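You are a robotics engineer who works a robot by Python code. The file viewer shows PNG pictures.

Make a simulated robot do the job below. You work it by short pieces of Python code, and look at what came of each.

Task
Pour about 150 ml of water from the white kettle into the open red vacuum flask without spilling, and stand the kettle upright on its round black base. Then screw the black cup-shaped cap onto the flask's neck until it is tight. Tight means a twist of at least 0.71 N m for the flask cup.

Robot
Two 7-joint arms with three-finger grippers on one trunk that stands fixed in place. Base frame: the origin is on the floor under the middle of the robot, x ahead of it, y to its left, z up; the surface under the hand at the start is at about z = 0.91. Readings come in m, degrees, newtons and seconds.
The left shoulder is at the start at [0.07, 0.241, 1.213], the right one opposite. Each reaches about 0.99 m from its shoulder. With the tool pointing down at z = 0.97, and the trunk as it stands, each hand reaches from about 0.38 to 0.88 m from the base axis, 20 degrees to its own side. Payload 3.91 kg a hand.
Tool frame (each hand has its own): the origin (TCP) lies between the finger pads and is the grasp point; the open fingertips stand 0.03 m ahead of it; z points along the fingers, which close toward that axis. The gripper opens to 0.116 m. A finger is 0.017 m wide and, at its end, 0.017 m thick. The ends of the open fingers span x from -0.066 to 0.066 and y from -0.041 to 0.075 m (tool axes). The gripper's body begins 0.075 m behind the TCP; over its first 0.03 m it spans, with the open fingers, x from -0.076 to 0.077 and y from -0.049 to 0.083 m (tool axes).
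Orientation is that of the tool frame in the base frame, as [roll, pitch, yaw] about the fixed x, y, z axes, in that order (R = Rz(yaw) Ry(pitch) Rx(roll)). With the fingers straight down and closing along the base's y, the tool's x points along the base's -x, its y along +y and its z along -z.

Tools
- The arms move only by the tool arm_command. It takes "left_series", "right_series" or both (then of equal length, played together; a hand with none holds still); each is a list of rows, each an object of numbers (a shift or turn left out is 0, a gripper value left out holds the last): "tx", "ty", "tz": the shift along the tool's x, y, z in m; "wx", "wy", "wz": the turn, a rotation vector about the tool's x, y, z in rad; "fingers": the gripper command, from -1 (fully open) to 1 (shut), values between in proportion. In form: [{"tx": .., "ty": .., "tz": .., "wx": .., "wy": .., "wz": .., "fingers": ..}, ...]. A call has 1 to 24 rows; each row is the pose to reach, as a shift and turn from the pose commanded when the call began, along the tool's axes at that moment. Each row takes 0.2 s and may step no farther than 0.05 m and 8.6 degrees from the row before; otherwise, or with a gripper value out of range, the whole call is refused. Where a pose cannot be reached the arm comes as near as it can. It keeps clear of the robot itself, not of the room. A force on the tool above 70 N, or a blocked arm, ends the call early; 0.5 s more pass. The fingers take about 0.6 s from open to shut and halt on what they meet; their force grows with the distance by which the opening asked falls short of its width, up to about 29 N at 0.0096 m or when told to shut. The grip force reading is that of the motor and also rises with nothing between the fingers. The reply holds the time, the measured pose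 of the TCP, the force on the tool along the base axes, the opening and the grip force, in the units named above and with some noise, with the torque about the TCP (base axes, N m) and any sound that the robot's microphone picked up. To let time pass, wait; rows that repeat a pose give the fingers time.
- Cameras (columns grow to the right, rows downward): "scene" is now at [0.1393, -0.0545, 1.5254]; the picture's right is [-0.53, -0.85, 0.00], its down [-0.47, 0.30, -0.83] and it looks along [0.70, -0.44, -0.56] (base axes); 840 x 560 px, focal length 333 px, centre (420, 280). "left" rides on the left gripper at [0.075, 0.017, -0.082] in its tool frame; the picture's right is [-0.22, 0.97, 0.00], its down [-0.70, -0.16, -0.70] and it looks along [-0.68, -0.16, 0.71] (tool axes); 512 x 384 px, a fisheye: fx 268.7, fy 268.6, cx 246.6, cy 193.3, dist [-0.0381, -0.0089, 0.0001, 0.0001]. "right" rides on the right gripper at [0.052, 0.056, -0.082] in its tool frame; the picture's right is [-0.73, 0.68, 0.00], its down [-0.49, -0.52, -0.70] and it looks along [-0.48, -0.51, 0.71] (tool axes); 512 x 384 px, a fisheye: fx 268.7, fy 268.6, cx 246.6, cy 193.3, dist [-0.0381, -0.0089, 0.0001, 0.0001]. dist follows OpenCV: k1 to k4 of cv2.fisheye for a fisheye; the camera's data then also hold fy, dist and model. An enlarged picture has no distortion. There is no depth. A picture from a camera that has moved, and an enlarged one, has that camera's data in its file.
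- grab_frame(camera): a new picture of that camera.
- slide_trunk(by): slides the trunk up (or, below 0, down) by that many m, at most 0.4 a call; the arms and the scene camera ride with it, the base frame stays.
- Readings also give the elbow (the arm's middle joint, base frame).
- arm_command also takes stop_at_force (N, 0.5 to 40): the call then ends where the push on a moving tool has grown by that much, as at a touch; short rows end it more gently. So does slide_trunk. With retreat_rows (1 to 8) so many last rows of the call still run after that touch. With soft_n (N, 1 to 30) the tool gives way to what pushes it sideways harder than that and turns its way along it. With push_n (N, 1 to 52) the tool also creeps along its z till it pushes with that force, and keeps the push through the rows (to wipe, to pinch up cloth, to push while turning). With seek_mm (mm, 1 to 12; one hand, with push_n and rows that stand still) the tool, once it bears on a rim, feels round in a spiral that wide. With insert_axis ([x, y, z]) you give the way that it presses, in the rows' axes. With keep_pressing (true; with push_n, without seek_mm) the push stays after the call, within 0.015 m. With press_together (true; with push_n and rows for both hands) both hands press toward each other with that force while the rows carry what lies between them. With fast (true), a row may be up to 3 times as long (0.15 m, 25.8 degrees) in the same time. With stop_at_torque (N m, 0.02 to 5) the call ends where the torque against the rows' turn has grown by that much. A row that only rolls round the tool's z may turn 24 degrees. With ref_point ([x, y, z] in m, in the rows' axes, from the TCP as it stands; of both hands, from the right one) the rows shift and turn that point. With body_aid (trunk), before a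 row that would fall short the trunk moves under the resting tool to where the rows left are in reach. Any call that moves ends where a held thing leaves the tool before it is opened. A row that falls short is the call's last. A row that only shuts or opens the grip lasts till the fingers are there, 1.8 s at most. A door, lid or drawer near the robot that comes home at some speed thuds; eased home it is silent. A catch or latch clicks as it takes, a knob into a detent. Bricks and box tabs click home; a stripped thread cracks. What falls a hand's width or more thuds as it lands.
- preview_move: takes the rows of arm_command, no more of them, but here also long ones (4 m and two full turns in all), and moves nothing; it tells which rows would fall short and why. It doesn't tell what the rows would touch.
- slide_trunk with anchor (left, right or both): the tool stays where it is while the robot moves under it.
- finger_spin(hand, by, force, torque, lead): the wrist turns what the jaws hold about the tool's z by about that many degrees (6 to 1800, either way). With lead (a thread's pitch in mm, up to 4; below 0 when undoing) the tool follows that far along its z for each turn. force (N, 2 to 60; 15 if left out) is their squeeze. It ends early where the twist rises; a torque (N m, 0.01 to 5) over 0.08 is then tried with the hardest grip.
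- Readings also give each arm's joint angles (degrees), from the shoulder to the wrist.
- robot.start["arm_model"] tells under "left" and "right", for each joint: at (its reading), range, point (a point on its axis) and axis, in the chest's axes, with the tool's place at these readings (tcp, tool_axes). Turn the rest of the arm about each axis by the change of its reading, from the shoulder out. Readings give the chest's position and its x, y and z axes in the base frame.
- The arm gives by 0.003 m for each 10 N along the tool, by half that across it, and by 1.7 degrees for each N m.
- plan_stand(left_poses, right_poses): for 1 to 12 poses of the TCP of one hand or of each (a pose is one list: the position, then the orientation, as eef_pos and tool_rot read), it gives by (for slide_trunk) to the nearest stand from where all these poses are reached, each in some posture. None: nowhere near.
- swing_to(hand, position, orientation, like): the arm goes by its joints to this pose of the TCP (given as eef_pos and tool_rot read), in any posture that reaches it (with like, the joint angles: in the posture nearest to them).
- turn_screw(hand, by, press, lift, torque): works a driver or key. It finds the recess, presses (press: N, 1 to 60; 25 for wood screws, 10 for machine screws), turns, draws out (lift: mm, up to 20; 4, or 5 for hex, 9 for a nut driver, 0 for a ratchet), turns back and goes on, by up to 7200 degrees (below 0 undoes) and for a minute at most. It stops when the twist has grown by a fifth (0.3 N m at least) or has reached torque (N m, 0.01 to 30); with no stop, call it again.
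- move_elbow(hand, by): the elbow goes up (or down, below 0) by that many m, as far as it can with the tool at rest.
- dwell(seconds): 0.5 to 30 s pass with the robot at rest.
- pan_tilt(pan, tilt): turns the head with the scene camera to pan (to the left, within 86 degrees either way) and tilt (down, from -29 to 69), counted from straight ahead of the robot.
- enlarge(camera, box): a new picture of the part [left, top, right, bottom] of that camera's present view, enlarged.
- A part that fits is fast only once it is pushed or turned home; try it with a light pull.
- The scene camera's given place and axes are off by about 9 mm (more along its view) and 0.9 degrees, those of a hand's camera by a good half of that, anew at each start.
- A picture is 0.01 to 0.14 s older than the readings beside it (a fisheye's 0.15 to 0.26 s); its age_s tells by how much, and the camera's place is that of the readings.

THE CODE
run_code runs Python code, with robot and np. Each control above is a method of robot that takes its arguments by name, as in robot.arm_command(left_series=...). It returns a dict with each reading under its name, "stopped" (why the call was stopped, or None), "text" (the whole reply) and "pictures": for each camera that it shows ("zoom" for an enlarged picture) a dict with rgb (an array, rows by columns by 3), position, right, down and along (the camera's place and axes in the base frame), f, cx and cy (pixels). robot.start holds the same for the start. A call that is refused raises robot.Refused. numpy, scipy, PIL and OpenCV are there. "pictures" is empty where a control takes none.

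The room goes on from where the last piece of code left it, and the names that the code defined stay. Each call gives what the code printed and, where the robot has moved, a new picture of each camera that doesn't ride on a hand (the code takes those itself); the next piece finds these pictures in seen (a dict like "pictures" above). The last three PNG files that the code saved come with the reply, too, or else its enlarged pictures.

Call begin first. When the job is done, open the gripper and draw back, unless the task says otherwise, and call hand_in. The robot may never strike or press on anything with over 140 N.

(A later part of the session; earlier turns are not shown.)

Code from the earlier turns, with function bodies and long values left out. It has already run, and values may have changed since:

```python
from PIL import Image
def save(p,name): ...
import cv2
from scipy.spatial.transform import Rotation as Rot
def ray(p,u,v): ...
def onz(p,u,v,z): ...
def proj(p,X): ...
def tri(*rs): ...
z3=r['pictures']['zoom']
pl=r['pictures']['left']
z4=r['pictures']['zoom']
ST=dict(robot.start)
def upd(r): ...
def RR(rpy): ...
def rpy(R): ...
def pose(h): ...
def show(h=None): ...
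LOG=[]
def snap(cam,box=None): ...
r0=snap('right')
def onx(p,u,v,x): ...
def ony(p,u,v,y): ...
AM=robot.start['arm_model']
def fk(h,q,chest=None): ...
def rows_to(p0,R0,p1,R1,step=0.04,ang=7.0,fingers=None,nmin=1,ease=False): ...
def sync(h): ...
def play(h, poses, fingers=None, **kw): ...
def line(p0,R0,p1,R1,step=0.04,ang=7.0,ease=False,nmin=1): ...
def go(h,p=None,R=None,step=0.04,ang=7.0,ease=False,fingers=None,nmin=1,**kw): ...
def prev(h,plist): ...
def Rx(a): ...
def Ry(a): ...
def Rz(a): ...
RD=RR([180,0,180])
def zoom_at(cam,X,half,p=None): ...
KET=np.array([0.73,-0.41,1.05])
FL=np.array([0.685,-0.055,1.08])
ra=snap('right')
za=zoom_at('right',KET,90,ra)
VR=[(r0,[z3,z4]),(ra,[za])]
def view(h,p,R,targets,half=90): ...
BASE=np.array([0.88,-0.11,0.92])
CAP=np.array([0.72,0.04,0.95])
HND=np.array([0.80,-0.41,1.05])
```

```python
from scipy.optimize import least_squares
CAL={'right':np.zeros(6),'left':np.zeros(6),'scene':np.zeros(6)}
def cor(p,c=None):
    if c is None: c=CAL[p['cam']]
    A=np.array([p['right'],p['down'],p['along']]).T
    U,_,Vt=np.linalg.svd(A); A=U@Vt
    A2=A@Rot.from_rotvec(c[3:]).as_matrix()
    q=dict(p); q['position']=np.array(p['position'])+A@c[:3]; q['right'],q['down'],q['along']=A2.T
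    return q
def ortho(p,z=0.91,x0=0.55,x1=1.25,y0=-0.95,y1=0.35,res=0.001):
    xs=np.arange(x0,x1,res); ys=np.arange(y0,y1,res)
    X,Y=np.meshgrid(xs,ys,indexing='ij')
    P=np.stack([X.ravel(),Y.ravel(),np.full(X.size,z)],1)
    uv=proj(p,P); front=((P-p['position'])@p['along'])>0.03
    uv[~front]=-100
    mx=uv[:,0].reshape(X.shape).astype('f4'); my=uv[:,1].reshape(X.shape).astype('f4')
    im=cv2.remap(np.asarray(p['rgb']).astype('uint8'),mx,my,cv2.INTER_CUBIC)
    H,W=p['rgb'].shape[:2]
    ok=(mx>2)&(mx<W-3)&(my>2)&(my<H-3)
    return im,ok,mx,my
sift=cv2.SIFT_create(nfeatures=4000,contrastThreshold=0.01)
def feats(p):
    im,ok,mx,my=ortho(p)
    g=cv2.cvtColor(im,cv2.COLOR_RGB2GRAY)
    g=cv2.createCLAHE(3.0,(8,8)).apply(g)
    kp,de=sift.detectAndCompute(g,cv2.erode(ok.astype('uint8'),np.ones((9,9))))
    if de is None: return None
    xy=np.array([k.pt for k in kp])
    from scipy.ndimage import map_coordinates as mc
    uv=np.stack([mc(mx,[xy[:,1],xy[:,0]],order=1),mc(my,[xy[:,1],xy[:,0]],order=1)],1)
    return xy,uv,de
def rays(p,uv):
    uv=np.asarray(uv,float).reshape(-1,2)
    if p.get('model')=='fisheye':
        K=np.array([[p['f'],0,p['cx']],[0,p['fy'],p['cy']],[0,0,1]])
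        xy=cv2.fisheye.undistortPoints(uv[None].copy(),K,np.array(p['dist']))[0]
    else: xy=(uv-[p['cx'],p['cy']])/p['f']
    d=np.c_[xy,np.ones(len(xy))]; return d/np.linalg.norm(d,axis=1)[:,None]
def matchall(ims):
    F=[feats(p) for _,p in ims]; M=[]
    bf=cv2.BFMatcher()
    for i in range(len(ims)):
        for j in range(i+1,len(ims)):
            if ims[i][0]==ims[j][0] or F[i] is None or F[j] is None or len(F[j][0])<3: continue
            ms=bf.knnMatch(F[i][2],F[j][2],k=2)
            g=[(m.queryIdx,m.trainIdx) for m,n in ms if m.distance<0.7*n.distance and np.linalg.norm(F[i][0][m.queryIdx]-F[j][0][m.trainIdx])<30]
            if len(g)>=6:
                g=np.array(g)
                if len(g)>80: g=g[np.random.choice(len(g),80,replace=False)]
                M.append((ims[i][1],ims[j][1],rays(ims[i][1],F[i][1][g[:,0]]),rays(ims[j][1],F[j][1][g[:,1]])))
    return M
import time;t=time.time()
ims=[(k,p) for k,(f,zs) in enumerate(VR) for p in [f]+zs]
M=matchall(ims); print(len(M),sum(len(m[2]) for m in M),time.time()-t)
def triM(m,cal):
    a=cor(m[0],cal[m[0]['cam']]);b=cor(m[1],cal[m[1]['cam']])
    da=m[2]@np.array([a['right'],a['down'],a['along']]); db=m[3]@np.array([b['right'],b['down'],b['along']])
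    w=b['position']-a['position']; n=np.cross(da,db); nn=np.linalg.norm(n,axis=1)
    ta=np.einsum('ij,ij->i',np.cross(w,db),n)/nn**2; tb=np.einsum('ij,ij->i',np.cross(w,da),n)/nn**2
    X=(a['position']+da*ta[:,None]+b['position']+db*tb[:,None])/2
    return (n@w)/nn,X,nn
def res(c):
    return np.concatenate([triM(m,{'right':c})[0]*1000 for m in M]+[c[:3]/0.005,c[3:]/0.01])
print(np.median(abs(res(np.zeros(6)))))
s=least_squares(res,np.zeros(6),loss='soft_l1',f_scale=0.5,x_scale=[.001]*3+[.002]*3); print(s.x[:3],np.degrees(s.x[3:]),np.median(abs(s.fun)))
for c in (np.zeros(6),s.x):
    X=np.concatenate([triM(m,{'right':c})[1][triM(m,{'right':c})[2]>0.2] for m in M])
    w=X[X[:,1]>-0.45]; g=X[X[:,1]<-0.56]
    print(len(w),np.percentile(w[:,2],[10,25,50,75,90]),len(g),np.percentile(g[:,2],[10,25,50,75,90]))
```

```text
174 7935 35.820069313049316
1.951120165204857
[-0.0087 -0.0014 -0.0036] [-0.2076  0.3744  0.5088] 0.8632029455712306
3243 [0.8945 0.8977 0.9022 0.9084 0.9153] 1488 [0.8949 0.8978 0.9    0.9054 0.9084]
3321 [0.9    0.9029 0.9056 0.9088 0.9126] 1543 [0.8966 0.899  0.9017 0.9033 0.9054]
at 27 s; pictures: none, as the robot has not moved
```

```python
vid={id(p):k for k,p in ims}
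for k,(f,zs) in enumerate(VR):
    print(k,f['position'],f['along'],[ (np.round((z['position']-f['position'])*1000,1),np.round(np.degrees(np.cross(z['along'],f['along'])),2)) for z in zs], f['age_s'])
def triM2(m,ca,cb):
    a=cor(m[0],ca);b=cor(m[1],cb)
    da=m[2]@np.array([a['right'],a['down'],a['along']]); db=m[3]@np.array([b['right'],b['down'],b['along']])
    w=b['position']-a['position']; n=np.cross(da,db); nn=np.linalg.norm(n,axis=1)
    ta=np.einsum('ij,ij->i',np.cross(w,db),n)/nn**2; tb=np.einsum('ij,ij->i',np.cross(w,da),n)/nn**2
    X=(a['position']+da*ta[:,None]+b['position']+db*tb[:,None])/2
    return (n@w)/nn,X,nn
tab={}
for m in M:
    e=triM2(m,s.x,s.x)[0]*1000
    key=(vid[id(m[0])],vid[id(m[1])])
    tab.setdefault(key,[]).append((('F' if 'model' in m[0] else 'z')+('F' if 'model' in m[1] else 'z'),round(float(np.median(e)),1),round(float(np.median(abs(e-np.median(e)))),1)))
for k in sorted(tab): print(k,tab[k])
```

```text
0 [ 0.5321 -0.3501  1.5076] [ 0.4758 -0.512  -0.7151] [(array([0., 0., 0.]), array([0., 0., 0.])), (array([0., 0., 0.]), array([0., 0., 0.]))] 0.2
1 [ 0.5675 -0.2447  1.3834] [ 0.4758 -0.5106 -0.7161] [(array([0., 0., 0.]), array([0., 0., 0.]))] 0.208
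2 [ 0.5407 -0.3773  1.3835] [ 0.6994 -0.0259 -0.7143] [(array([0., 0., 0.]), array([0., 0., 0.]))] 0.206
3 [ 0.6019 -0.5528  1.3632] [ 0.5119  0.4759 -0.7152] [(array([0., 0., 0.]), array([0., 0., 0.])), (array([0., 0., 0.]), array([0., 0., 0.]))] 0.219
4 [ 0.6539 -0.2947  1.362 ] [ 0.0291  0.7015 -0.7121] [(array([0., 0., 0.]), array([0., 0., 0.])), (array([0., 0., 0.]), array([0., 0., 0.]))] 0.209
5 [ 0.7586 -0.1652  1.3636] [-0.3813  0.5831 -0.7174] [(array([0., 0., 0.]), array([0., 0., 0.])), (array([0., 0., 0.]), array([0., 0., 0.]))] 0.197
6 [ 0.6449 -0.1388  1.3637] [ 0.6809  0.1522 -0.7163] [(array([0., 0., 0.]), array([0., 0., 0.])), (array([0., 0., 0.]), array([0., 0., 0.]))] 0.197
7 [ 0.6973 -0.194   1.3526] [ 0.5598 -0.4219 -0.7131] [(array([0., 0., 0.]), array([0., 0., 0.])), (array([0., 0., 0.]), array([0., 0., 0.]))] 0.218
8 [ 0.7259 -0.193   1.2724] [ 0.4799 -0.5093 -0.7144] [(array([0., 0., 0.]), array([0., 0., 0.]))] 0.195
(0, 1) [('FF', -1.6, 0.6), ('Fz', -3.6, 0.3), ('zF', -0.3, 0.2), ('zz', -1.1, 0.2), ('zF', -0.4, 0.5), ('zz', -1.8, 0.2)]
(0, 2) [('FF', 1.3, 1.1), ('Fz', 1.0, 0.4), ('zF', 2.3, 1.3), ('zz', 1.3, 0.4), ('zF', -0.3, 0.4), ('zz', 0.3, 0.4)]
(0, 3) [('FF', 0.9, 0.6), ('Fz', 0.5, 0.3), ('zF', -0.6, 0.2), ('zz', -0.8, 0.4), ('zz', -0.6, 0.2), ('zF', -0.6, 0.3), ('zz', -0.3, 0.2), ('zz', -0.5, 0.3)]
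(0, 4) [('FF', 0.5, 0.5), ('Fz', 0.7, 1.0), ('zF', 0.8, 0.3), ('zz', 1.6, 0.3), ('zF', 0.4, 0.8), ('zz', 0.1, 0.3), ('zz', -0.2, 0.6)]
(0, 5) [('FF', 0.5, 1.2), ('zF', 0.4, 0.8), ('zz', 0.6, 0.3)]
(0, 6) [('FF', -1.0, 0.5), ('Fz', -1.8, 0.4), ('zF', 0.2, 0.2), ('zz', 0.1, 0.1), ('zz', -0.0, 0.2), ('zF', -0.1, 0.4), ('zz', 0.0, 0.4), ('zz', -0.5, 0.2)]
(0, 7) [('FF', 0.3, 0.8), ('zF', 0.7, 0.4), ('zz', 0.3, 0.1), ('zF', 0.3, 0.4), ('zz', 0.5, 0.5)]
(0, 8) [('FF', -0.8, 0.4), ('Fz', -2.6, 0.8), ('zF', 0.4, 0.3), ('zz', -0.3, 0.1), ('zF', 0.2, 0.4)]
(1, 2) [('FF', -1.8, 0.2), ('Fz', -0.9, 0.3), ('zF', -3.5, 0.2), ('zz', -2.3, 0.1)]
(1, 3) [('FF', -0.7, 0.4), ('Fz', -0.8, 0.1), ('Fz', -0.9, 0.2), ('zF', -2.3, 0.2), ('zz', -1.9, 0.1)]
(1, 4) [('FF', 1.8, 1.0), ('Fz', 1.2, 1.0), ('zz', 1.3, 0.4)]
(1, 5) [('FF', 0.5, 0.8)]
(1, 6) [('FF', 0.3, 0.4), ('Fz', 0.4, 0.6), ('Fz', 0.4, 0.5), ('zF', 1.5, 0.3), ('zz', 1.6, 0.1)]
(1, 7) [('FF', 1.8, 0.8), ('Fz', 1.7, 1.3), ('zF', 2.2, 0.5), ('zz', 2.5, 0.1)]
(1, 8) [('FF', 0.9, 0.4), ('zF', 2.3, 0.4), ('zz', 1.4, 0.1)]
(2, 3) [('FF', 2.0, 0.4), ('Fz', 1.9, 0.3), ('Fz', 1.5, 0.2), ('zF', 0.6, 0.3), ('zz', 0.7, 0.2), ('zz', 0.8, 0.2)]
(2, 4) [('FF', 1.4, 0.8), ('Fz', 2.4, 0.7), ('zF', 1.5, 0.3), ('zz', 2.2, 0.4)]
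(2, 5) [('FF', 0.8, 1.1)]
(2, 6) [('FF', -0.8, 0.3), ('Fz', -1.0, 0.3), ('zF', 0.1, 0.3), ('zz', -0.2, 0.2), ('zz', -0.3, 0.2)]
(2, 7) [('FF', 1.3, 0.6), ('zF', 1.2, 0.4), ('zz', 0.8, 0.1), ('zz', 0.9, 0.3)]
(2, 8) [('FF', -0.0, 0.6), ('Fz', -2.1, 0.2), ('zF', 0.8, 0.3), ('zz', -0.7, 0.1)]
(3, 4) [('FF', -1.4, 0.5), ('Fz', -1.0, 0.5), ('zF', -1.0, 0.6), ('zz', -1.2, 0.3), ('zz', -0.4, 0.2), ('zF', -1.7, 0.3), ('zz', -1.0, 0.3), ('zz', -1.0, 0.2)]
(3, 5) [('zF', 0.3, 0.2), ('zz', 1.4, 0.2), ('zz', 1.4, 0.2), ('zF', 0.4, 0.3), ('zz', 1.5, 0.4)]
(3, 6) [('FF', 0.3, 0.3), ('Fz', -0.5, 0.1), ('zF', -0.6, 0.2), ('zz', -0.9, 0.2), ('zz', -0.9, 0.1), ('zF', -0.4, 0.3), ('zz', -0.7, 0.2)]
(3, 7) [('FF', 2.0, 0.5), ('Fz', -0.2, 0.2), ('zF', 0.4, 0.6), ('zz', -0.4, 0.1), ('zz', -0.5, 0.2), ('zF', 0.1, 0.3)]
(3, 8) [('FF', 0.6, 0.4), ('Fz', -1.1, 0.2), ('zF', -0.0, 0.5)]
(4, 5) [('FF', 1.9, 0.8), ('Fz', 2.3, 1.8), ('zF', 0.2, 0.2), ('zz', 1.4, 0.3), ('zz', 1.7, 0.3), ('zF', 0.4, 0.4), ('zz', 1.6, 0.7), ('zz', 1.7, 0.4)]
(4, 6) [('FF', 1.5, 0.2), ('Fz', 0.7, 0.4), ('zF', 0.9, 0.3), ('zz', 0.1, 0.1), ('zz', 0.3, 0.1)]
(4, 7) [('FF', 1.6, 0.2), ('Fz', 0.3, 0.2), ('zz', -0.0, 0.2), ('zF', 1.1, 0.4), ('zz', -0.0, 0.1)]
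(4, 8) [('FF', 0.9, 0.2), ('zF', 0.4, 0.4)]
(5, 6) [('FF', 0.8, 1.0), ('Fz', -1.2, 0.6), ('zF', 0.6, 0.2), ('zz', -1.1, 0.2), ('zF', 0.5, 0.6), ('zz', -0.7, 0.1)]
(5, 7) [('FF', 0.1, 0.5), ('Fz', -0.3, 0.7), ('zz', 0.9, 0.5), ('zz', 0.8, 0.5)]
(5, 8) [('FF', 0.8, 0.4)]
(6, 7) [('FF', 0.6, 0.5), ('Fz', 1.7, 0.6), ('Fz', 2.1, 0.6), ('zF', -0.6, 0.5), ('zz', 0.1, 0.3), ('zF', 0.0, 0.5), ('zz', 1.7, 0.2)]
(6, 8) [('FF', 0.3, 0.5), ('Fz', -1.7, 0.4), ('zF', -0.2, 0.3), ('zF', 0.4, 0.5), ('zz', -0.4, 0.2)]
(7, 8) [('FF', -0.7, 0.4), ('Fz', -2.3, 0.4), ('zF', 1.0, 0.1), ('zz', -0.2, 0.1), ('zF', 0.7, 0.4)]
at 27 s; pictures: none, as the robot has not moved
```

```python
# direct comparison between fisheye and zoom of the same view
for k,(f,zs) in enumerate(VR[:9]):
    for z in zs:
        H,W=z['rgb'].shape[:2]
        uu,vv=np.meshgrid(np.arange(W),np.arange(H))
        d=rays(z,np.c_[uu.ravel(),vv.ravel()])@np.array([z['right'],z['down'],z['along']])
        uv=proj(f,z['position']+d)
        w=cv2.remap(np.asarray(f['rgb']).astype('uint8'),uv[:,0].reshape(H,W).astype('f4'),uv[:,1].reshape(H,W).astype('f4'),cv2.INTER_CUBIC)
        a=cv2.GaussianBlur(cv2.cvtColor(np.asarray(z['rgb']).astype('uint8'),cv2.COLOR_RGB2GRAY),(0,0),2).astype('f4'); b=cv2.cvtColor(w,cv2.COLOR_RGB2GRAY).astype('f4')
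        try:
            cc,Wm=cv2.findTransformECC(a,b,np.eye(2,3,dtype='f4'),cv2.MOTION_AFFINE)
            c=Wm@[256,256,1]-[256,256]
            print(k,round(z['f']),z['cx'],z['cy'],round(cc,3),c,np.degrees(c/z['f']),Wm[:,:2].ravel())
        except Exception as e: print(k,'fail')
```

```text
0 668 34.3 609.3 0.995 [-1.0349 -1.1705] [-0.0887 -0.1004] [ 1.0023 -0.0001  0.0001  0.9991]
0 265 -56.8 568.4 0.542 [-13.9588  28.241 ] [-3.0169  6.1037] [ 0.8931 -0.023  -0.0167  0.8525]
1 656 242.0 388.5 0.995 [-1.2983 -1.3092] [-0.1134 -0.1143] [ 1.0004 -0.0001 -0.0004  1.0012]
2 620 311.5 458.1 0.993 [-1.3171 -1.3766] [-0.1217 -0.1272] [ 1.0005 -0.      0.0006  1.0004]
3 634 216.7 435.3 0.992 [-1.0233 -1.1417] [-0.0924 -0.1031] [1.0013 0.     0.0009 1.0011]
3 364 -83.1 139.9 0.981 [-0.1584 -0.1471] [-0.0249 -0.0231] [ 1.0016 -0.0002  0.0045  0.9966]
4 782 309.4 321.9 0.986 [-1.504  -1.1057] [-0.1102 -0.081 ] [1.0003 0.0007 0.0015 0.9985]
4 476 573.4 518.4 0.763 [2.6359 5.8901] [0.3175 0.7094] [ 0.9894 -0.0186  0.0314  0.9688]
5 684 251.2 535.3 0.995 [-1.5499 -0.9063] [-0.1298 -0.0759] [0.9995 0.0009 0.0009 0.998 ]
5 636 411.6 531.4 0.994 [-1.3468 -1.1124] [-0.1213 -0.1002] [ 0.9992 -0.0007  0.0012  0.9989]
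6 827 300.1 531.1 0.994 [-0.9535 -1.7457] [-0.0661 -0.1209] [0.9944 0.0001 0.0007 0.9984]
6 280 601.3 601.3 0.544 [-5.9755 13.7876] [-1.2206  2.8163] [0.9833 0.0203 0.2481 0.8689]
7 785 537.2 416.3 0.995 [-1.849  -1.4221] [-0.1349 -0.1038] [ 1.0025 -0.0011 -0.0002  0.9981]
7 532 -72.6 649.9 0.72 [-2.361   3.0236] [-0.2543  0.3257] [ 0.9925  0.0031 -0.0003  0.9693]
8 654 500.6 273.5 0.995 [-1.4884 -0.9765] [-0.1305 -0.0856] [ 1.0044 -0.0004 -0.0024  0.9992]
at 27 s; pictures: none, as the robot has not moved
```

```python
def fixF(p):
    if p.get('model')=='fisheye' and not p.get('fixed'):
        p['cx']-=0.5;p['cy']-=0.5;p['fixed']=True
    return p
M2=[]
for a,b,da,db in M:
    out=[]
    for p,d in((a,da),(b,db)):
        if p.get('model')=='fisheye':
            q=dict(p,position=np.zeros(3),right=np.array([1.,0,0]),down=np.array([0,1.,0]),along=np.array([0,0,1.]))
            if p.get('fixed'): q['cx']+=.5;q['cy']+=.5
            uv=proj(q,d); q['cx']-=.5;q['cy']-=.5; d=rays(q,uv)
        out.append(d)
    M2.append((a,b,out[0],out[1]))
for p in LOG+[pl]: fixF(p)
_snap=snap
def snap(cam,box=None): return fixF(_snap(cam,box))
NV=len(VR)
def res2(x,sp=0.0007,sr=np.radians(0.12)):
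    c=x[:6]; v=x[6:].reshape(NV,6); out=[]
    for m in M2:
        w=1.0 if ('model' in m[0] or 'model' in m[1]) else 2.0
        out.append(triM2(m,c+v[vid[id(m[0])]],c+v[vid[id(m[1])]])[0]*1000*w)
    return np.concatenate(out+[c[:3]/0.005,c[3:]/0.01]+[3*(v[:,:3]/sp).ravel(),3*(v[:,3:]/sr).ravel()])
t=time.time()
s2_=least_squares(res2,np.r_[s.x,np.zeros(6*NV)],loss='soft_l1',f_scale=1.0,x_scale=0.001,max_nfev=12)
x=s2_.x; print(time.time()-t,x[:3],np.degrees(x[3:6]),np.median(abs(s2_.fun)))
v=x[6:].reshape(NV,6); print(np.c_[v[:,:3]*1000,np.degrees(v[:,3:])])
XX=[]
for m in M2:
    e,X,nn=triM2(m,x[:6]+v[vid[id(m[0])]],x[:6]+v[vid[id(m[1])]]); XX.append(X[(nn>0.2)&(abs(e)<0.001)])
X=np.concatenate(XX); w=X[X[:,1]>-0.45]; g=X[X[:,1]<-0.56]
print(len(w),np.percentile(w[:,2],[10,25,50,75,90]),len(g),np.percentile(g[:,2],[10,25,50,75,90]))
w=w[abs(w[:,2]-np.median(w[:,2]))<0.005]; print(np.linalg.lstsq(np.c_[w[:,:2]-[0.75,-0.2],np.ones(len(w))],w[:,2],rcond=None)[0])
```

```text
12.216891527175903 [-0.008  -0.0022 -0.004 ] [-0.2167  0.2699  0.4573] 0.3588387320352273
[[ 0.2866 -0.1275  1.411   0.0147  0.0475 -0.0219]
 [-0.4982 -1.2628 -0.3216 -0.0096 -0.0189 -0.0001]
 [ 1.389   0.2524  1.2207 -0.0334  0.0847 -0.0136]
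 [ 0.0389  0.1948  0.9562  0.0026 -0.0064  0.0267]
 [ 0.2061 -0.5424 -1.0308  0.0139  0.118   0.0012]
 [ 0.0461 -0.0747 -0.036   0.02   -0.2071 -0.009 ]
 [-0.0277  0.1072  0.2995  0.0183  0.036   0.0288]
 [-0.403   0.0563 -0.8312 -0.0818 -0.0749  0.0228]
 [-0.5718  0.2555 -0.2361  0.0036 -0.0829 -0.0225]]
2969 [0.9021 0.9031 0.9041 0.9052 0.9064] 1458 [0.9033 0.9043 0.9049 0.9055 0.9062]
[-0.0015 -0.0018  0.9042]
at 27 s; pictures: none, as the robot has not moved
```

```python
CAL['right']=x[:6].copy(); VC=v.copy()
def V(k,i=0):
    p=VR[k][0] if i<0 else VR[k][1][i]
    return cor(p,CAL['right']+VC[k])
print('knob',tri(ray(V(0),176,366),ray(V(1),221,355),ray(V(2),244,334),ray(V(3),288,333),ray(V(7),40,254)))
print('spout',tri(ray(V(0),96,263),ray(V(1),121,257),ray(V(2),232,177),ray(V(3),394,204)))
print('hinge left end',tri(ray(V(7),260,330),ray(V(8),254,326),ray(V(1),329,381)))
print('hinge right end',tri(ray(V(7),217,361),ray(V(8),220,358),ray(V(1),298,402),ray(V(3),167,381)))
def sheet(ps,name,cols=2):
    ims=[np.asarray(p['rgb'] if isinstance(p,dict) else p).astype('uint8') for p in ps]
    H=max(i.shape[0] for i in ims);W=max(i.shape[1] for i in ims)
    rows=(len(ims)+cols-1)//cols; out=np.zeros((rows*H,cols*W,3),'uint8')
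    for k,i in enumerate(ims): out[k//cols*H:k//cols*H+i.shape[0],k%cols*W:k%cols*W+i.shape[1]]=i
    Image.fromarray(out).save(name)
sheet([V(5,0),V(5,1),V(6,0),V(6,1)],'a.png')
sheet([V(3,1),V(4,1),V(7,1),V(4,0)],'b.png')
```

```text
knob (array([ 0.7062, -0.4206,  1.1257]), [0.0012303020980318723, 0.000630983008136448, 0.00044275899449607064, 0.0006479109151646484, 0.0005352476089969019])
spout (array([ 0.6396, -0.4203,  1.1007]), [0.002147432706474179, 0.0013599826273878346, 0.0008273193378330386, 0.0008827248029705328])
hinge left end (array([ 0.7816, -0.4081,  1.1013]), [0.00043489889553032977, 0.00036865693546692276, 0.0007930798408728807])
hinge right end (array([ 0.7796, -0.4323,  1.1039]), [0.0004790776777821979, 0.0002023375266366319, 0.0002275671413658441, 0.000502749717497203])
at 27 s; pictures: a.png, b.png
```

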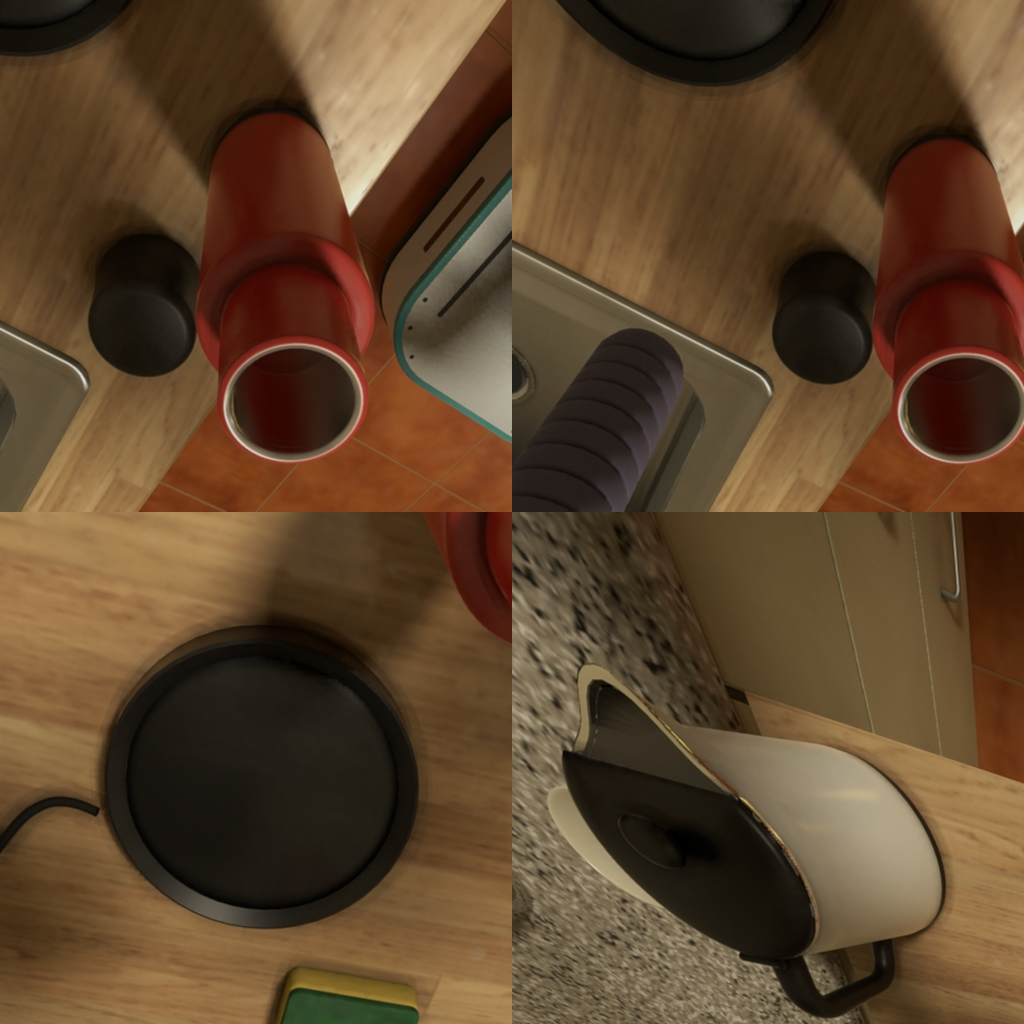

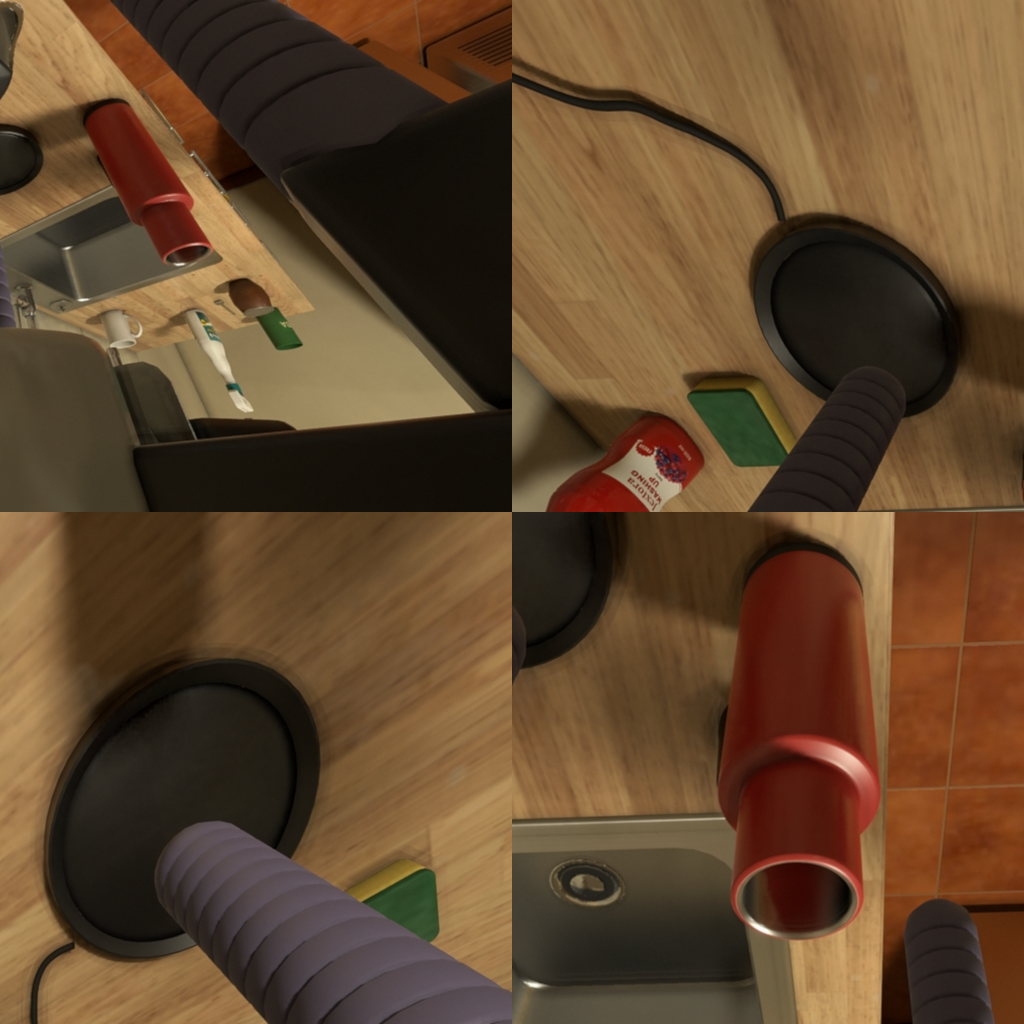

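```python
def fitc(obs,x0,z=None):
    def f(x):
        zz=x[3] if z is None else z
        return np.array([np.hypot(*(onz(p,u,v,zz)[:2]-x[:2]))-x[2] for p,pts in obs for u,v in pts])*1000
    s=least_squares(f,x0,x_scale=0.001); return s.x,np.round(s.fun,1)
print('flask outer',fitc([(V(5,0),[(219,400),(368,400),(293,463),(293,338)]),(V(4,0),[(220,386),(351,386),(286,428),(285,343)])],[.685,-.055,.028,1.15]))
print('flask inner',fitc([(V(5,0),[(229,398),(359,398),(294,455),(294,348)]),(V(4,0),[(231,386),(340,386),(285,351),(286,421)])],[.685,-.055,.024,1.15]))
print('base inner',fitc([(V(6,0),[(128,266),(398,273),(262,146),(262,396)]),(V(7,1),[(63,341),(297,255),(218,171),(135,427)]),(V(4,1),[(260,290),(433,345),(310,241)])],[.88,-.11,.075,.92]))
print('base outer',fitc([(V(6,0),[(106,266),(418,273),(262,415)]),(V(7,1),[(45,345),(320,250),(135,447)]),(V(4,1),[(242,290)])],[.88,-.11,.085,.92]))
print('kettle bottom',fitc([(V(2),[(255,70),(200,90),(320,88),(360,135)]),(V(1),[(240,71),(175,92),(305,97)]),(V(3),[(243,38),(300,55),(345,100)]),(V(7),[(386,65),(378,25)]),(V(8),[(372,50)])],[.72,-.42,.075,.905],z=0.907))
def circ(c,r,z,n=72):
    t=np.linspace(0,2*np.pi,n); return np.c_[c[0]+r*np.cos(t),c[1]+r*np.sin(t),np.full(n,z)]
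def draw(p,curves,col=(0,255,0)):
    im=np.ascontiguousarray(np.asarray(p['rgb']).astype('uint8')).copy()
    for c in curves:
        uv=proj(p,c)
        if len(uv)==1: cv2.circle(im,tuple(int(a) for a in uv[0]),3,col,1)
        else: cv2.polylines(im,[np.round(np.clip(uv,-5000,5000)*8).astype('i4')],False,col,1,cv2.LINE_AA,3)
    return im
# handle on its plane
for k,pts in [(7,[(270,297),(255,350),(300,383),(340,398),(385,365),(408,270),(385,205),(352,170),(330,205),(368,258),(340,350)]),(8,[(268,284),(255,338),(300,362),(345,371),(392,335),(413,215),(385,165),(350,130),(332,165),(377,210),(350,321)])]:
    print([tuple(np.round(ony(V(k),u,v,-0.4202)[[0,2]],3)) for u,v in pts])
```

```text
flask outer (array([ 0.6789, -0.0576,  0.0265,  1.1568]), array([ 0. ,  0.2,  0.1, -0.5,  0.3, -0.1, -0.2,  0.1]))
flask inner (array([ 0.6789, -0.0578,  0.0224,  1.1569]), array([ 0.8,  0.9,  0.4, -0.2, -0.1, -0.5, -0.4, -0.8]))
base inner (array([ 0.879 , -0.1137,  0.0789,  0.9152]), array([ 0.4, -0.1,  0. ,  0.1,  0.6,  0.7,  0.5, -0.8, -0.5, -1.4,  0.6]))
base outer (array([ 0.8777, -0.1148,  0.0911,  0.9216]), array([-1.3, -0.7, -0. ,  1. ,  0.6,  1.1, -0.7]))
kettle bottom (array([ 0.721 , -0.4213,  0.0784,  0.905 ]), array([ 0. , -0.4,  0.7,  1.1, -0.2, -0.4, -1.3,  0.6, -1. ,  0.7,  0. ,
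       -0.6,  0.7]))
[(np.float64(0.786), np.float64(1.064)), (np.float64(0.788), np.float64(1.099)), (np.float64(0.812), np.float64(1.098)), (np.float64(0.834), np.float64(1.09)), (np.float64(0.855), np.float64(1.047)), (np.float64(0.858), np.float64(0.957)), (np.float64(0.832), np.float64(0.918)), (np.float64(0.804), np.float64(0.916)), (np.float64(0.798), np.float64(0.965)), (np.float64(0.83), np.float64(0.979)), (np.float64(0.827), np.float64(1.061))]
[(np.float64(0.785), np.float64(1.066)), (np.float64(0.787), np.float64(1.096)), (np.float64(0.809), np.float64(1.098)), (np.float64(0.831), np.float64(1.092)), (np.float64(0.853), np.float64(1.058)), (np.float64(0.856), np.float64(0.959)), (np.float64(0.831), np.float64(0.93)), (np.float64(0.802), np.float64(0.92)), (np.float64(0.798), np.float64(0.962)), (np.float64(0.831), np.float64(0.975)), (np.float64(0.828), np.float64(1.063))]
at 27 s; pictures: none, as the robot has not moved
```

```python
def grip(h,f,n=3):
    r=upd(robot.arm_command(**{h+'_series':[{'fingers':float(f)}]*n})); 
    if r['stopped']: print('STOPPED',r['stopped'])
    return r
def fw(w): return float(np.clip(1-2*w/0.116,-1,1))
def fingers_curves(p,R,w):
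    out=[]; r=w/2+0.0085
    for a in (90,210,330):
        c=np.array([r*np.cos(np.radians(a)),r*np.sin(np.radians(a))])
        for z in (0.0215,0,-0.03):
            out.append(circ(c,0.0085,z,24)@R.T+p)
    return out
ims_=[];FP=[]
for w in (0.116,0.07,0.045,0.022):
    grip('right',fw(w)); upd(robot.dwell(seconds=0.5)); f=cor(snap('right')); FP.append(f); print(ST['right_grip_width'],ST['right_gripper_force'])
    im=draw(f,fingers_curves(*pose('right'),ST['right_grip_width'])); ims_.append(im)
sheet(ims_,'a.png')
zs=snap('scene',[390,140,510,280]); save(zs,'b.png')
m=AM['right']; 
best=0
for q4 in np.arange(2,30,2.):
    q=list(m['at']); q[3]=q4; P=fk('right',q)[2]; print(q4,round(np.linalg.norm(P[5]-P[1]),4),end='; ')
```

```text
0.1161 0.1
0.0701 0.1
0.0454 0.0
0.022 0.1
2.0 0.761; 4.0 0.7618; 6.0 0.7623; 8.0 0.7627; 10.0 0.7627; 12.0 0.7626; 14.0 0.7622; 16.0 0.7616; 18.0 0.7608; 20.0 0.7597; 22.0 0.7584; 24.0 0.7569; 26.0 0.7551; 28.0 0.7531;
at 33 s; pictures: scene, a.png, b.png
```

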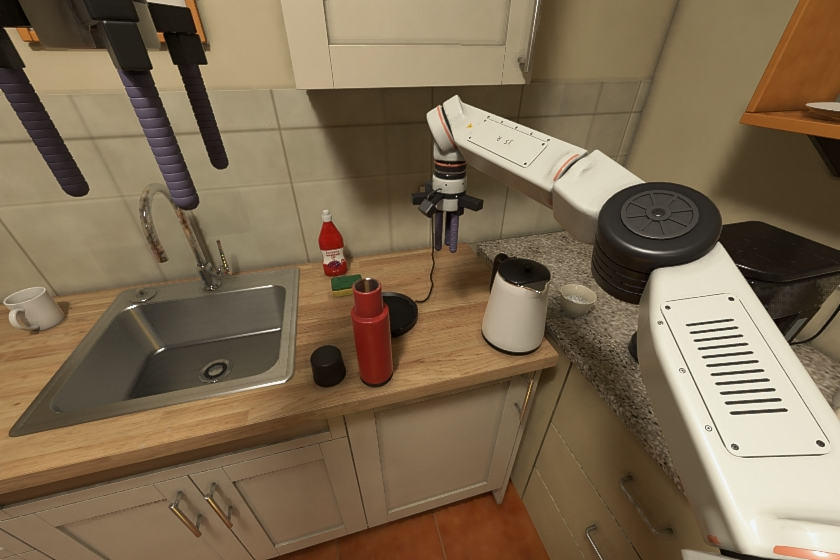

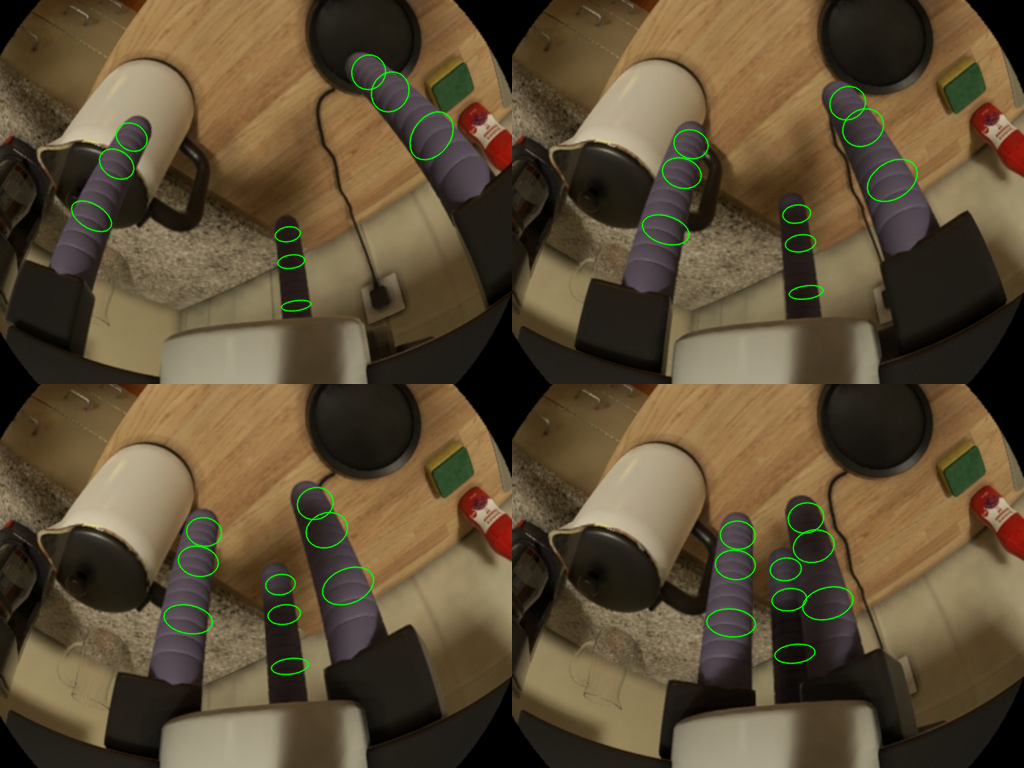

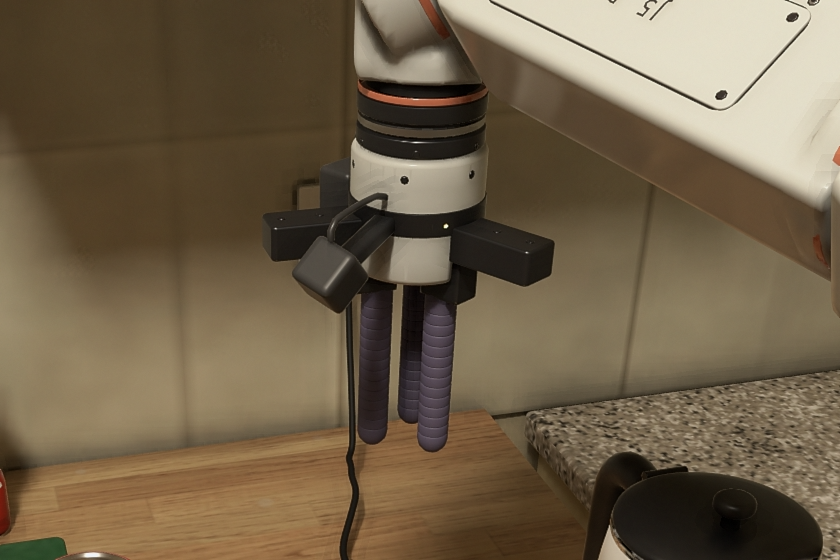

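```python
def sphere_sil(p,c,r,n=40):
    d=c-p['position']; D=np.linalg.norm(d); d=d/D
    a=np.cross(d,[0.3,0.5,0.8]);a/=np.linalg.norm(a);b=np.cross(d,a)
    t=np.linspace(0,2*np.pi,n); rr=r*np.sqrt(1-(r/D)**2)
    return c-d*r*r/D+rr*(np.outer(np.cos(t),a)+np.outer(np.sin(t),b))
def tipc(p,R,w,z=0.0215):
    r=w/2+0.0085
    return [p+R@np.array([r*np.cos(np.radians(a)),r*np.sin(np.radians(a)),z]) for a in (90,210,330)]
grip('right',fw(0.07)); upd(robot.dwell(seconds=0.5))
zt=snap('right',[150,60,370,280])
out=[]
for dz in (0,0.004):
    q=cor(zt); q['position']=q['position']-pose('right')[1][:,2]*dz
    out.append(draw(q,[sphere_sil(q,c,0.0085) for c in tipc(*pose('right'),ST['right_grip_width'])]+fingers_curves(*pose('right'),ST['right_grip_width'])[2::3]))
sheet(out,'a.png')
```

```text
at 34 s; pictures: scene, a.png
```

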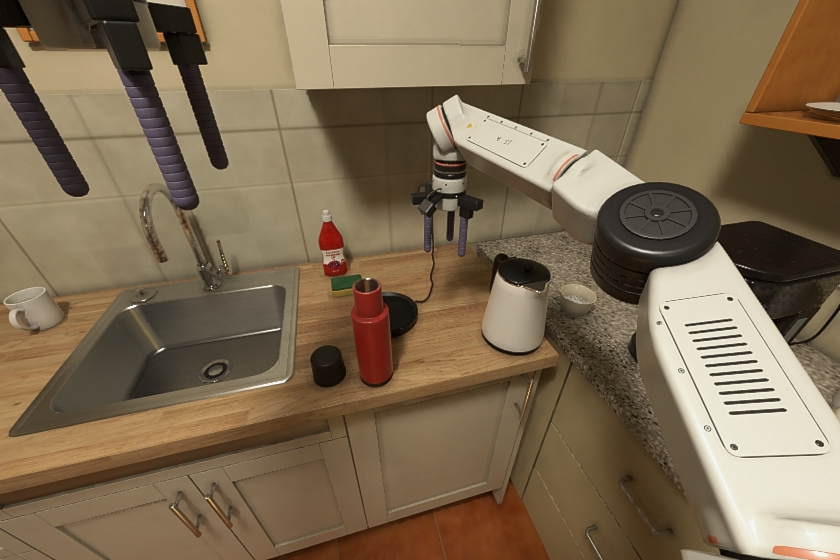

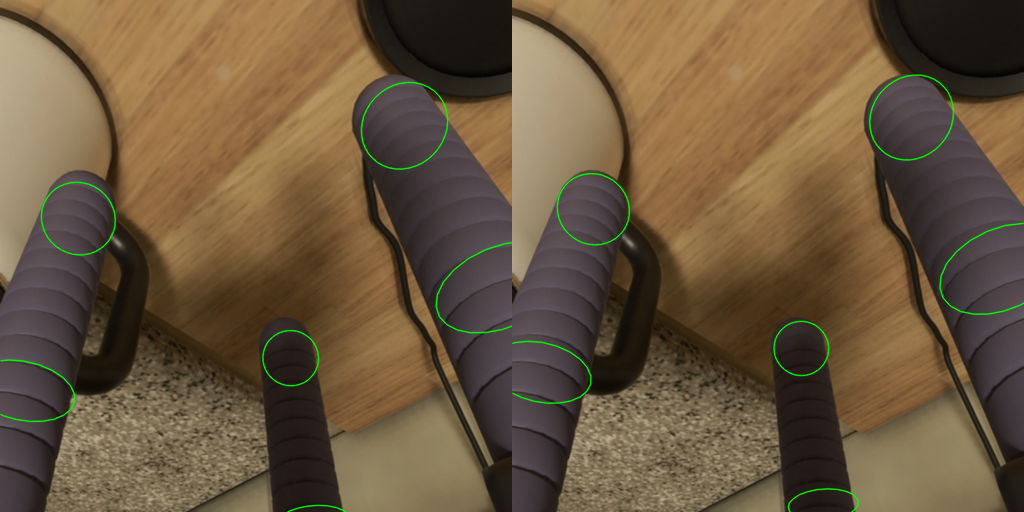

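```python
CAL['right'][:3]+=-0.005*np.array([0,-0.70,0.71])+np.array([0.0004,0,0])
ZT=0.9095
obsH=[(V(7),[(270,297),(255,350),(300,383),(340,398),(385,365),(408,270),(385,205),(352,170),(330,205),(368,258),(340,350),(305,328),(398,318),(355,308)]),
      (V(8),[(268,284),(255,338),(300,362),(345,371),(392,335),(413,215),(385,165),(350,130),(332,165),(377,210),(350,321),(310,310),(403,280),(363,268)]),
      (V(2),[(249,435),(288,435),(269,465)]),
      (V(3),[(106,400),(130,429),(117,330),(160,415),(140,385)]),
      (V(1),[(382,395),(358,416),(370,325),(325,402),(352,378)])]
def hpath(x):
    u0,zt,ub,zb,rc,tilt,yaw=x[0],x[1],x[2],x[3],x[4],x[5],x[6]
    P=np.array([[0.055,zt+tilt],[u0,zt],[ub,zb],[0.07,zb+x[8]]])
    pts=[P[0]]
    for i in(1,2):
        a=P[i-1]-P[i];b=P[i+1]-P[i];a/=np.linalg.norm(a);b/=np.linalg.norm(b)
        for s in np.linspace(0,1,9):
            pts.append((1-s)**2*(P[i]+a*rc)+2*s*(1-s)*P[i]+s*s*(P[i]+b*rc))
    pts.append(P[3]); pts=np.array(pts)
    d=np.r_[0,np.cumsum(np.linalg.norm(np.diff(pts,axis=0),axis=1))]; t=np.linspace(0,d[-1],240)
    return np.c_[np.interp(t,d,pts[:,0]),np.interp(t,d,pts[:,1])]
KC=np.array([0.721,-0.4212])
def h3(x):
    uw=hpath(x); return np.c_[KC[0]+uw[:,0]*np.cos(x[6]),KC[1]+uw[:,0]*np.sin(x[6]),uw[:,1]]
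def fH(x):
    C=h3(x); out=[]
    for p,pts in obsH:
        for u,v in pts:
            o,d=ray(p,u,v); out.append((np.linalg.norm(np.cross(C-o,d),axis=1).min()-x[7])*1000)
    return np.array(out)
sh=least_squares(fH,[0.121,1.086,0.122,0.955,0.02,0,0,0.011,-0.005],x_scale=0.001,loss='soft_l1'); XH=sh.x; print(XH,np.round(sh.fun,1))
HU=hpath(XH); print(HU[::16])
print('rim',fitc([(V(2),[(139,310),(362,310),(200,403),(300,408)]),(V(3),[(142,300),(165,250),(230,207),(250,411),(340,385),(384,315)]),(V(1),[(345,330),(300,262),(240,411),(170,393)])],[.72,-.42,.06,1.105]))
print('lever',tri(ray(V(3),64,135),ray(V(2),130,270)), onz(V(3),64,117,0.935),onz(V(3),64,153,0.935),onz(V(3),108,140,0.935))
print('corner',onz(V(2),133,41,ZT),onz(V(2),500,22,ZT),onz(V(2),226,505,ZT),'cord',onz(V(6,0),98,299,ZT+.004),onz(V(6,0),55,288,ZT+.004),onz(V(6,0),0,335,ZT+.004))
print('coffee switch',tri(ray(V(0,-1),138,82),ray(V(1,-1),88,130)),'bowl',onz(V(3,-1),133,39,0.96))
kc=[circ(KC,0.077,ZT+0.003),circ(KC,0.061,1.105),h3(XH)]
sheet([draw(V(k),kc) for k in(2,3,7,8)],'a.png')
```

```text
[ 0.1201  1.091   0.1243  0.9475  0.0379 -0.0055  0.0122  0.011  -0.0015] [ 0.  -0.4 -0.9 -0.2  0.2  0.7  1.1  0.7  0.4 -0.1  0.6 -0.   0.8  0.2
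  0.4  0.3  0.5  0.8  0.  -0.3 -2.8  0.6  0.7 -0.7 -0.7 -0.1 -0.5  0.8
  0.7 -0.2 -0.1 -0.2 -0.3 -1.  -0.4 -0.8 -0.4  0.  -0.6  0.5 -1.6]
[[0.055  1.0856]
 [0.0706 1.0869]
 [0.0862 1.0879]
 [0.1015 1.0859]
 [0.1141 1.0771]
 [0.1201 1.0628]
 [0.1213 1.0473]
 [0.1218 1.0317]
 [0.1223 1.0161]
 [0.1227 1.0004]
 [0.1231 0.9848]
 [0.1214 0.9693]
 [0.1136 0.956 ]
 [0.1001 0.9486]
 [0.0846 0.9465]]
rim (array([ 0.7194, -0.4202,  0.0598,  1.1066]), array([-1.9,  0.3, -0.3,  0. ,  0. ,  0.3,  1.3,  0.1,  0.5, -0.2,  0. ,
       -0.8,  0.1,  0.4]))
lever (array([ 0.7741, -0.5298,  0.9373]), [0.004652410741625112, 0.004652410741625023]) [ 0.7705 -0.5345  0.935 ] [ 0.7897 -0.522   0.935 ] [ 0.7631 -0.5054  0.935 ]
corner [ 0.6236 -0.4982  0.9095] [ 0.6229 -0.2605  0.9095] [ 1.0834 -0.4999  0.9095] cord [ 0.9134 -0.2091  0.9135] [ 0.9117 -0.2346  0.9135] [ 0.9518 -0.2675  0.9135]
coffee switch (array([ 0.4755, -0.6751,  0.922 ]), [0.001649452853350601, 0.0016494528533505751]) bowl [ 0.7681 -0.644   0.96  ]
at 34 s; pictures: a.png
```

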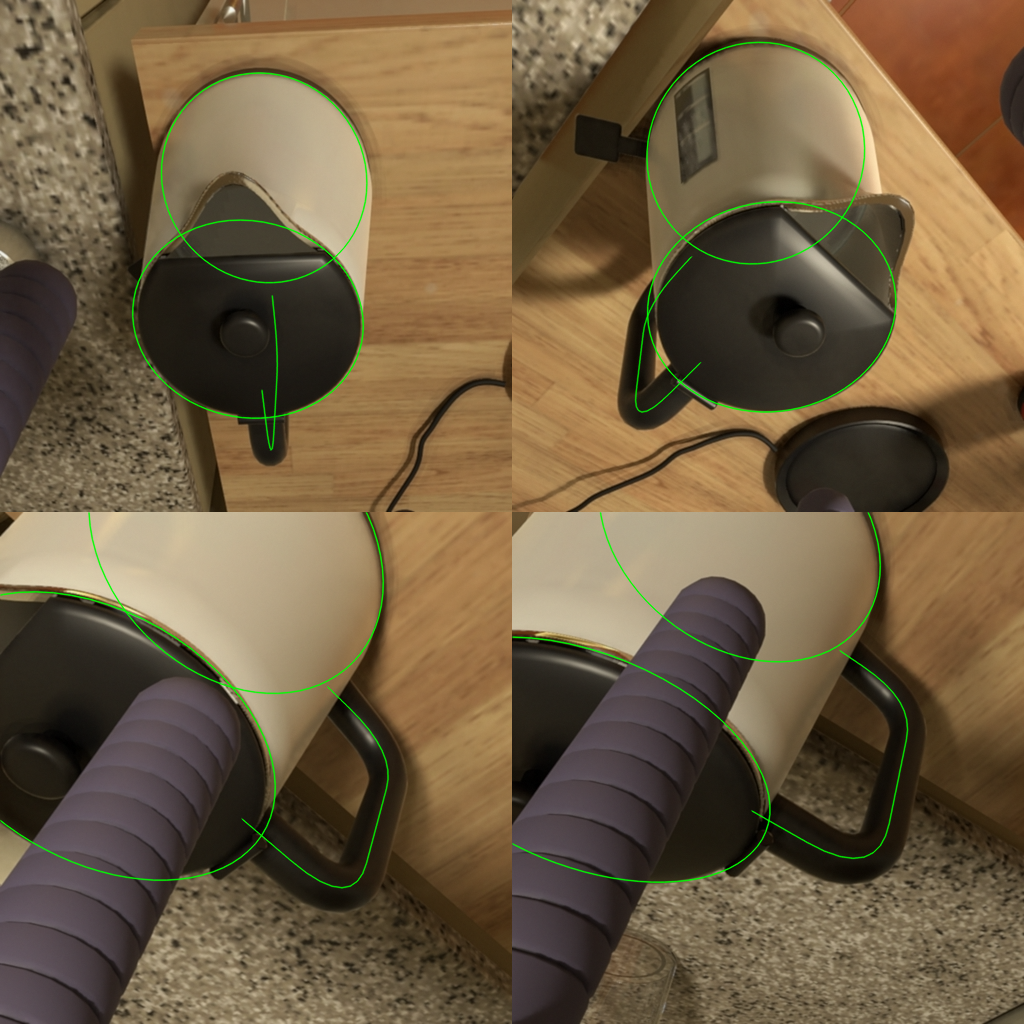

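```python
KC=np.array([0.7203,-0.4208])
def Rtop(phi,t=17): return Rz(phi)@Ry(-t)@Rz(150)@RD
def ktop(c,phi,u=0.1185,z=1.068): return np.array([c[0]+u*np.cos(np.radians(phi)),c[1]+u*np.sin(np.radians(phi)),z])
R1=Rtop(0.5); P1=ktop(KC,0.5); print(R1,P1)
Ph=P1-R1[:,2]*0.10
print(prev('right',[([0.76,-0.28,1.24],Rz(75)@RD),([0.77,-0.33,1.22],Rtop(0.5,10)),(Ph,R1),(P1,R1)]+[(ktop(KC,a),Rtop(a)) for a in(-20,-40,-60,-85)]))
grip('right',fw(0.055))
go('right',[0.76,-0.28,1.24],Rz(75)@RD); go('right',[0.77,-0.33,1.22],Rtop(0.5,10)); go('right',Ph,R1,step=0.03); upd(robot.dwell(seconds=0.5)); show('right')
f=snap('right'); z=zoom_at('right',[0.83,-0.42,1.07],90,f)
kc=[circ(KC,0.078,ZT+0.003),circ(KC,0.060,1.106),h3(XH)]
def finger_axes(p,R,w):
    r=w/2+0.0085
    return [np.array([p+R@np.array([r*np.cos(np.radians(a)),r*np.sin(np.radians(a)),zz]) for zz in np.linspace(-0.055,0.03,10)]) for a in (90,210,330)]
sheet([draw(cor(f),kc+finger_axes(*pose('right'),0.055)),draw(cor(z),kc+finger_axes(P1,R1,0.055))],'a.png')
```

```text
[[ 0.8325 -0.4706  0.2924]
 [-0.4928 -0.8702  0.0026]
 [ 0.2532 -0.1462 -0.9563]] [ 0.8388 -0.4198  1.068 ]
every row is in reach
NOTE ["right joints allow a turn about the tool's z of: [100.0, -250.0]"]
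NOTE ["right joints allow a turn about the tool's z of: [160.0, -180.0]"]
NOTE ["right joints allow a turn about the tool's z of: [160.0, -180.0]"]
right t 43.5 pos [0.8091, -0.4176, 1.1639] rot [-171.5, -14.8, -30.5] F [0.2, -0.3, 0.7] M [0.01, 0.04, -0.02] w 0.055 gf 0.1 q [116.0, 39.1, 64.3, 52.4, 79.7, 93.9, 11.2] elb [0.351, -0.4496, 1.3338] stop None
at 43 s; pictures: scene, a.png
```

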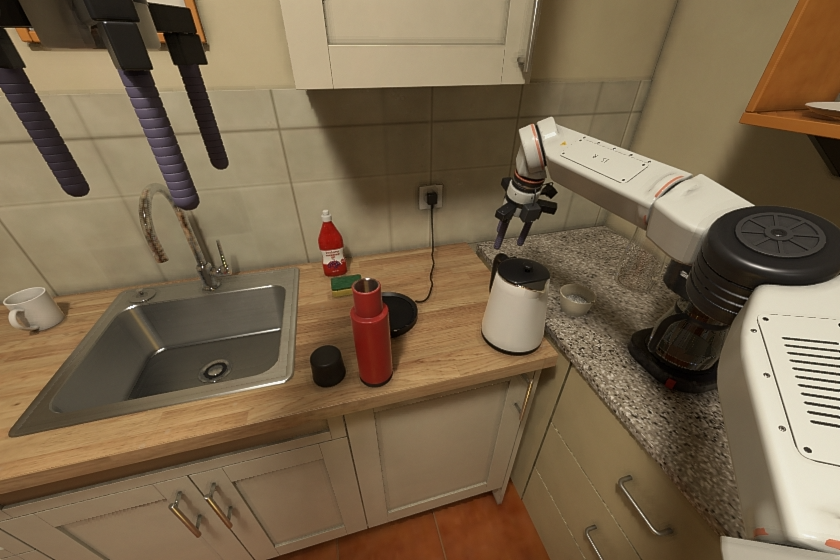

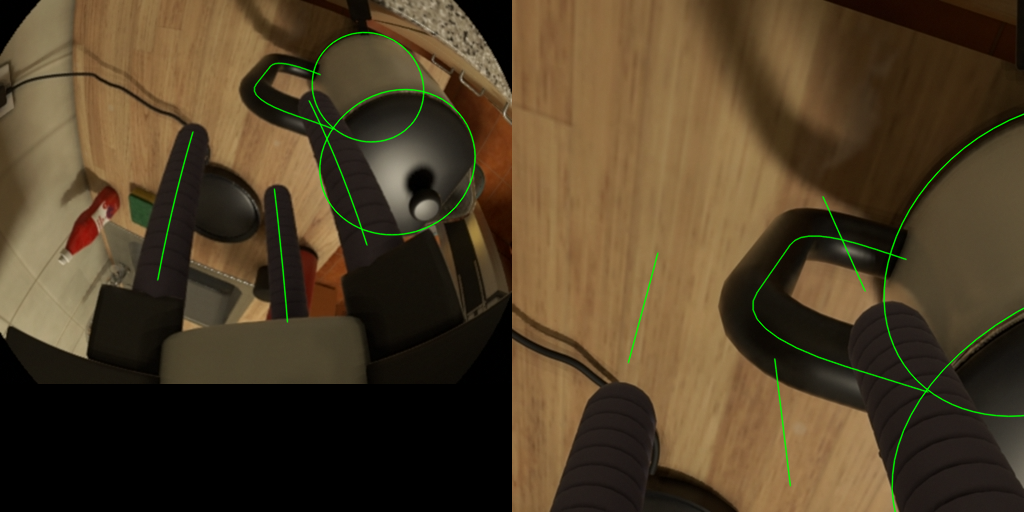

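```python
go('right',P1-R1[:,2]*0.055,R1,step=0.02)
r=go('right',P1,R1,step=0.005,stop_at_force=4); upd(robot.dwell(seconds=0.5)); show('right')
f=snap('right'); z=snap('scene',[460,200,580,360])
sheet([draw(cor(f),kc+finger_axes(*pose('right'),0.055))],'a.png',1); save(z,'b.png')
```

```text
NOTE ["right joints allow a turn about the tool's z of: [160.0, -180.0]"]
NOTE ["right joints allow a turn about the tool's z of: [160.0, -180.0]"]
right t 48.0 pos [0.8388, -0.4178, 1.0698] rot [-171.5, -14.8, -30.5] F [-0.2, 0.0, -0.4] M [-0.03, 0.0, -0.02] w 0.055 gf 0.2 q [106.0, 36.6, 66.3, 47.0, 81.8, 85.0, 12.7] elb [0.3759, -0.4398, 1.2876] stop None
at 48 s; pictures: scene, a.png, b.png
```

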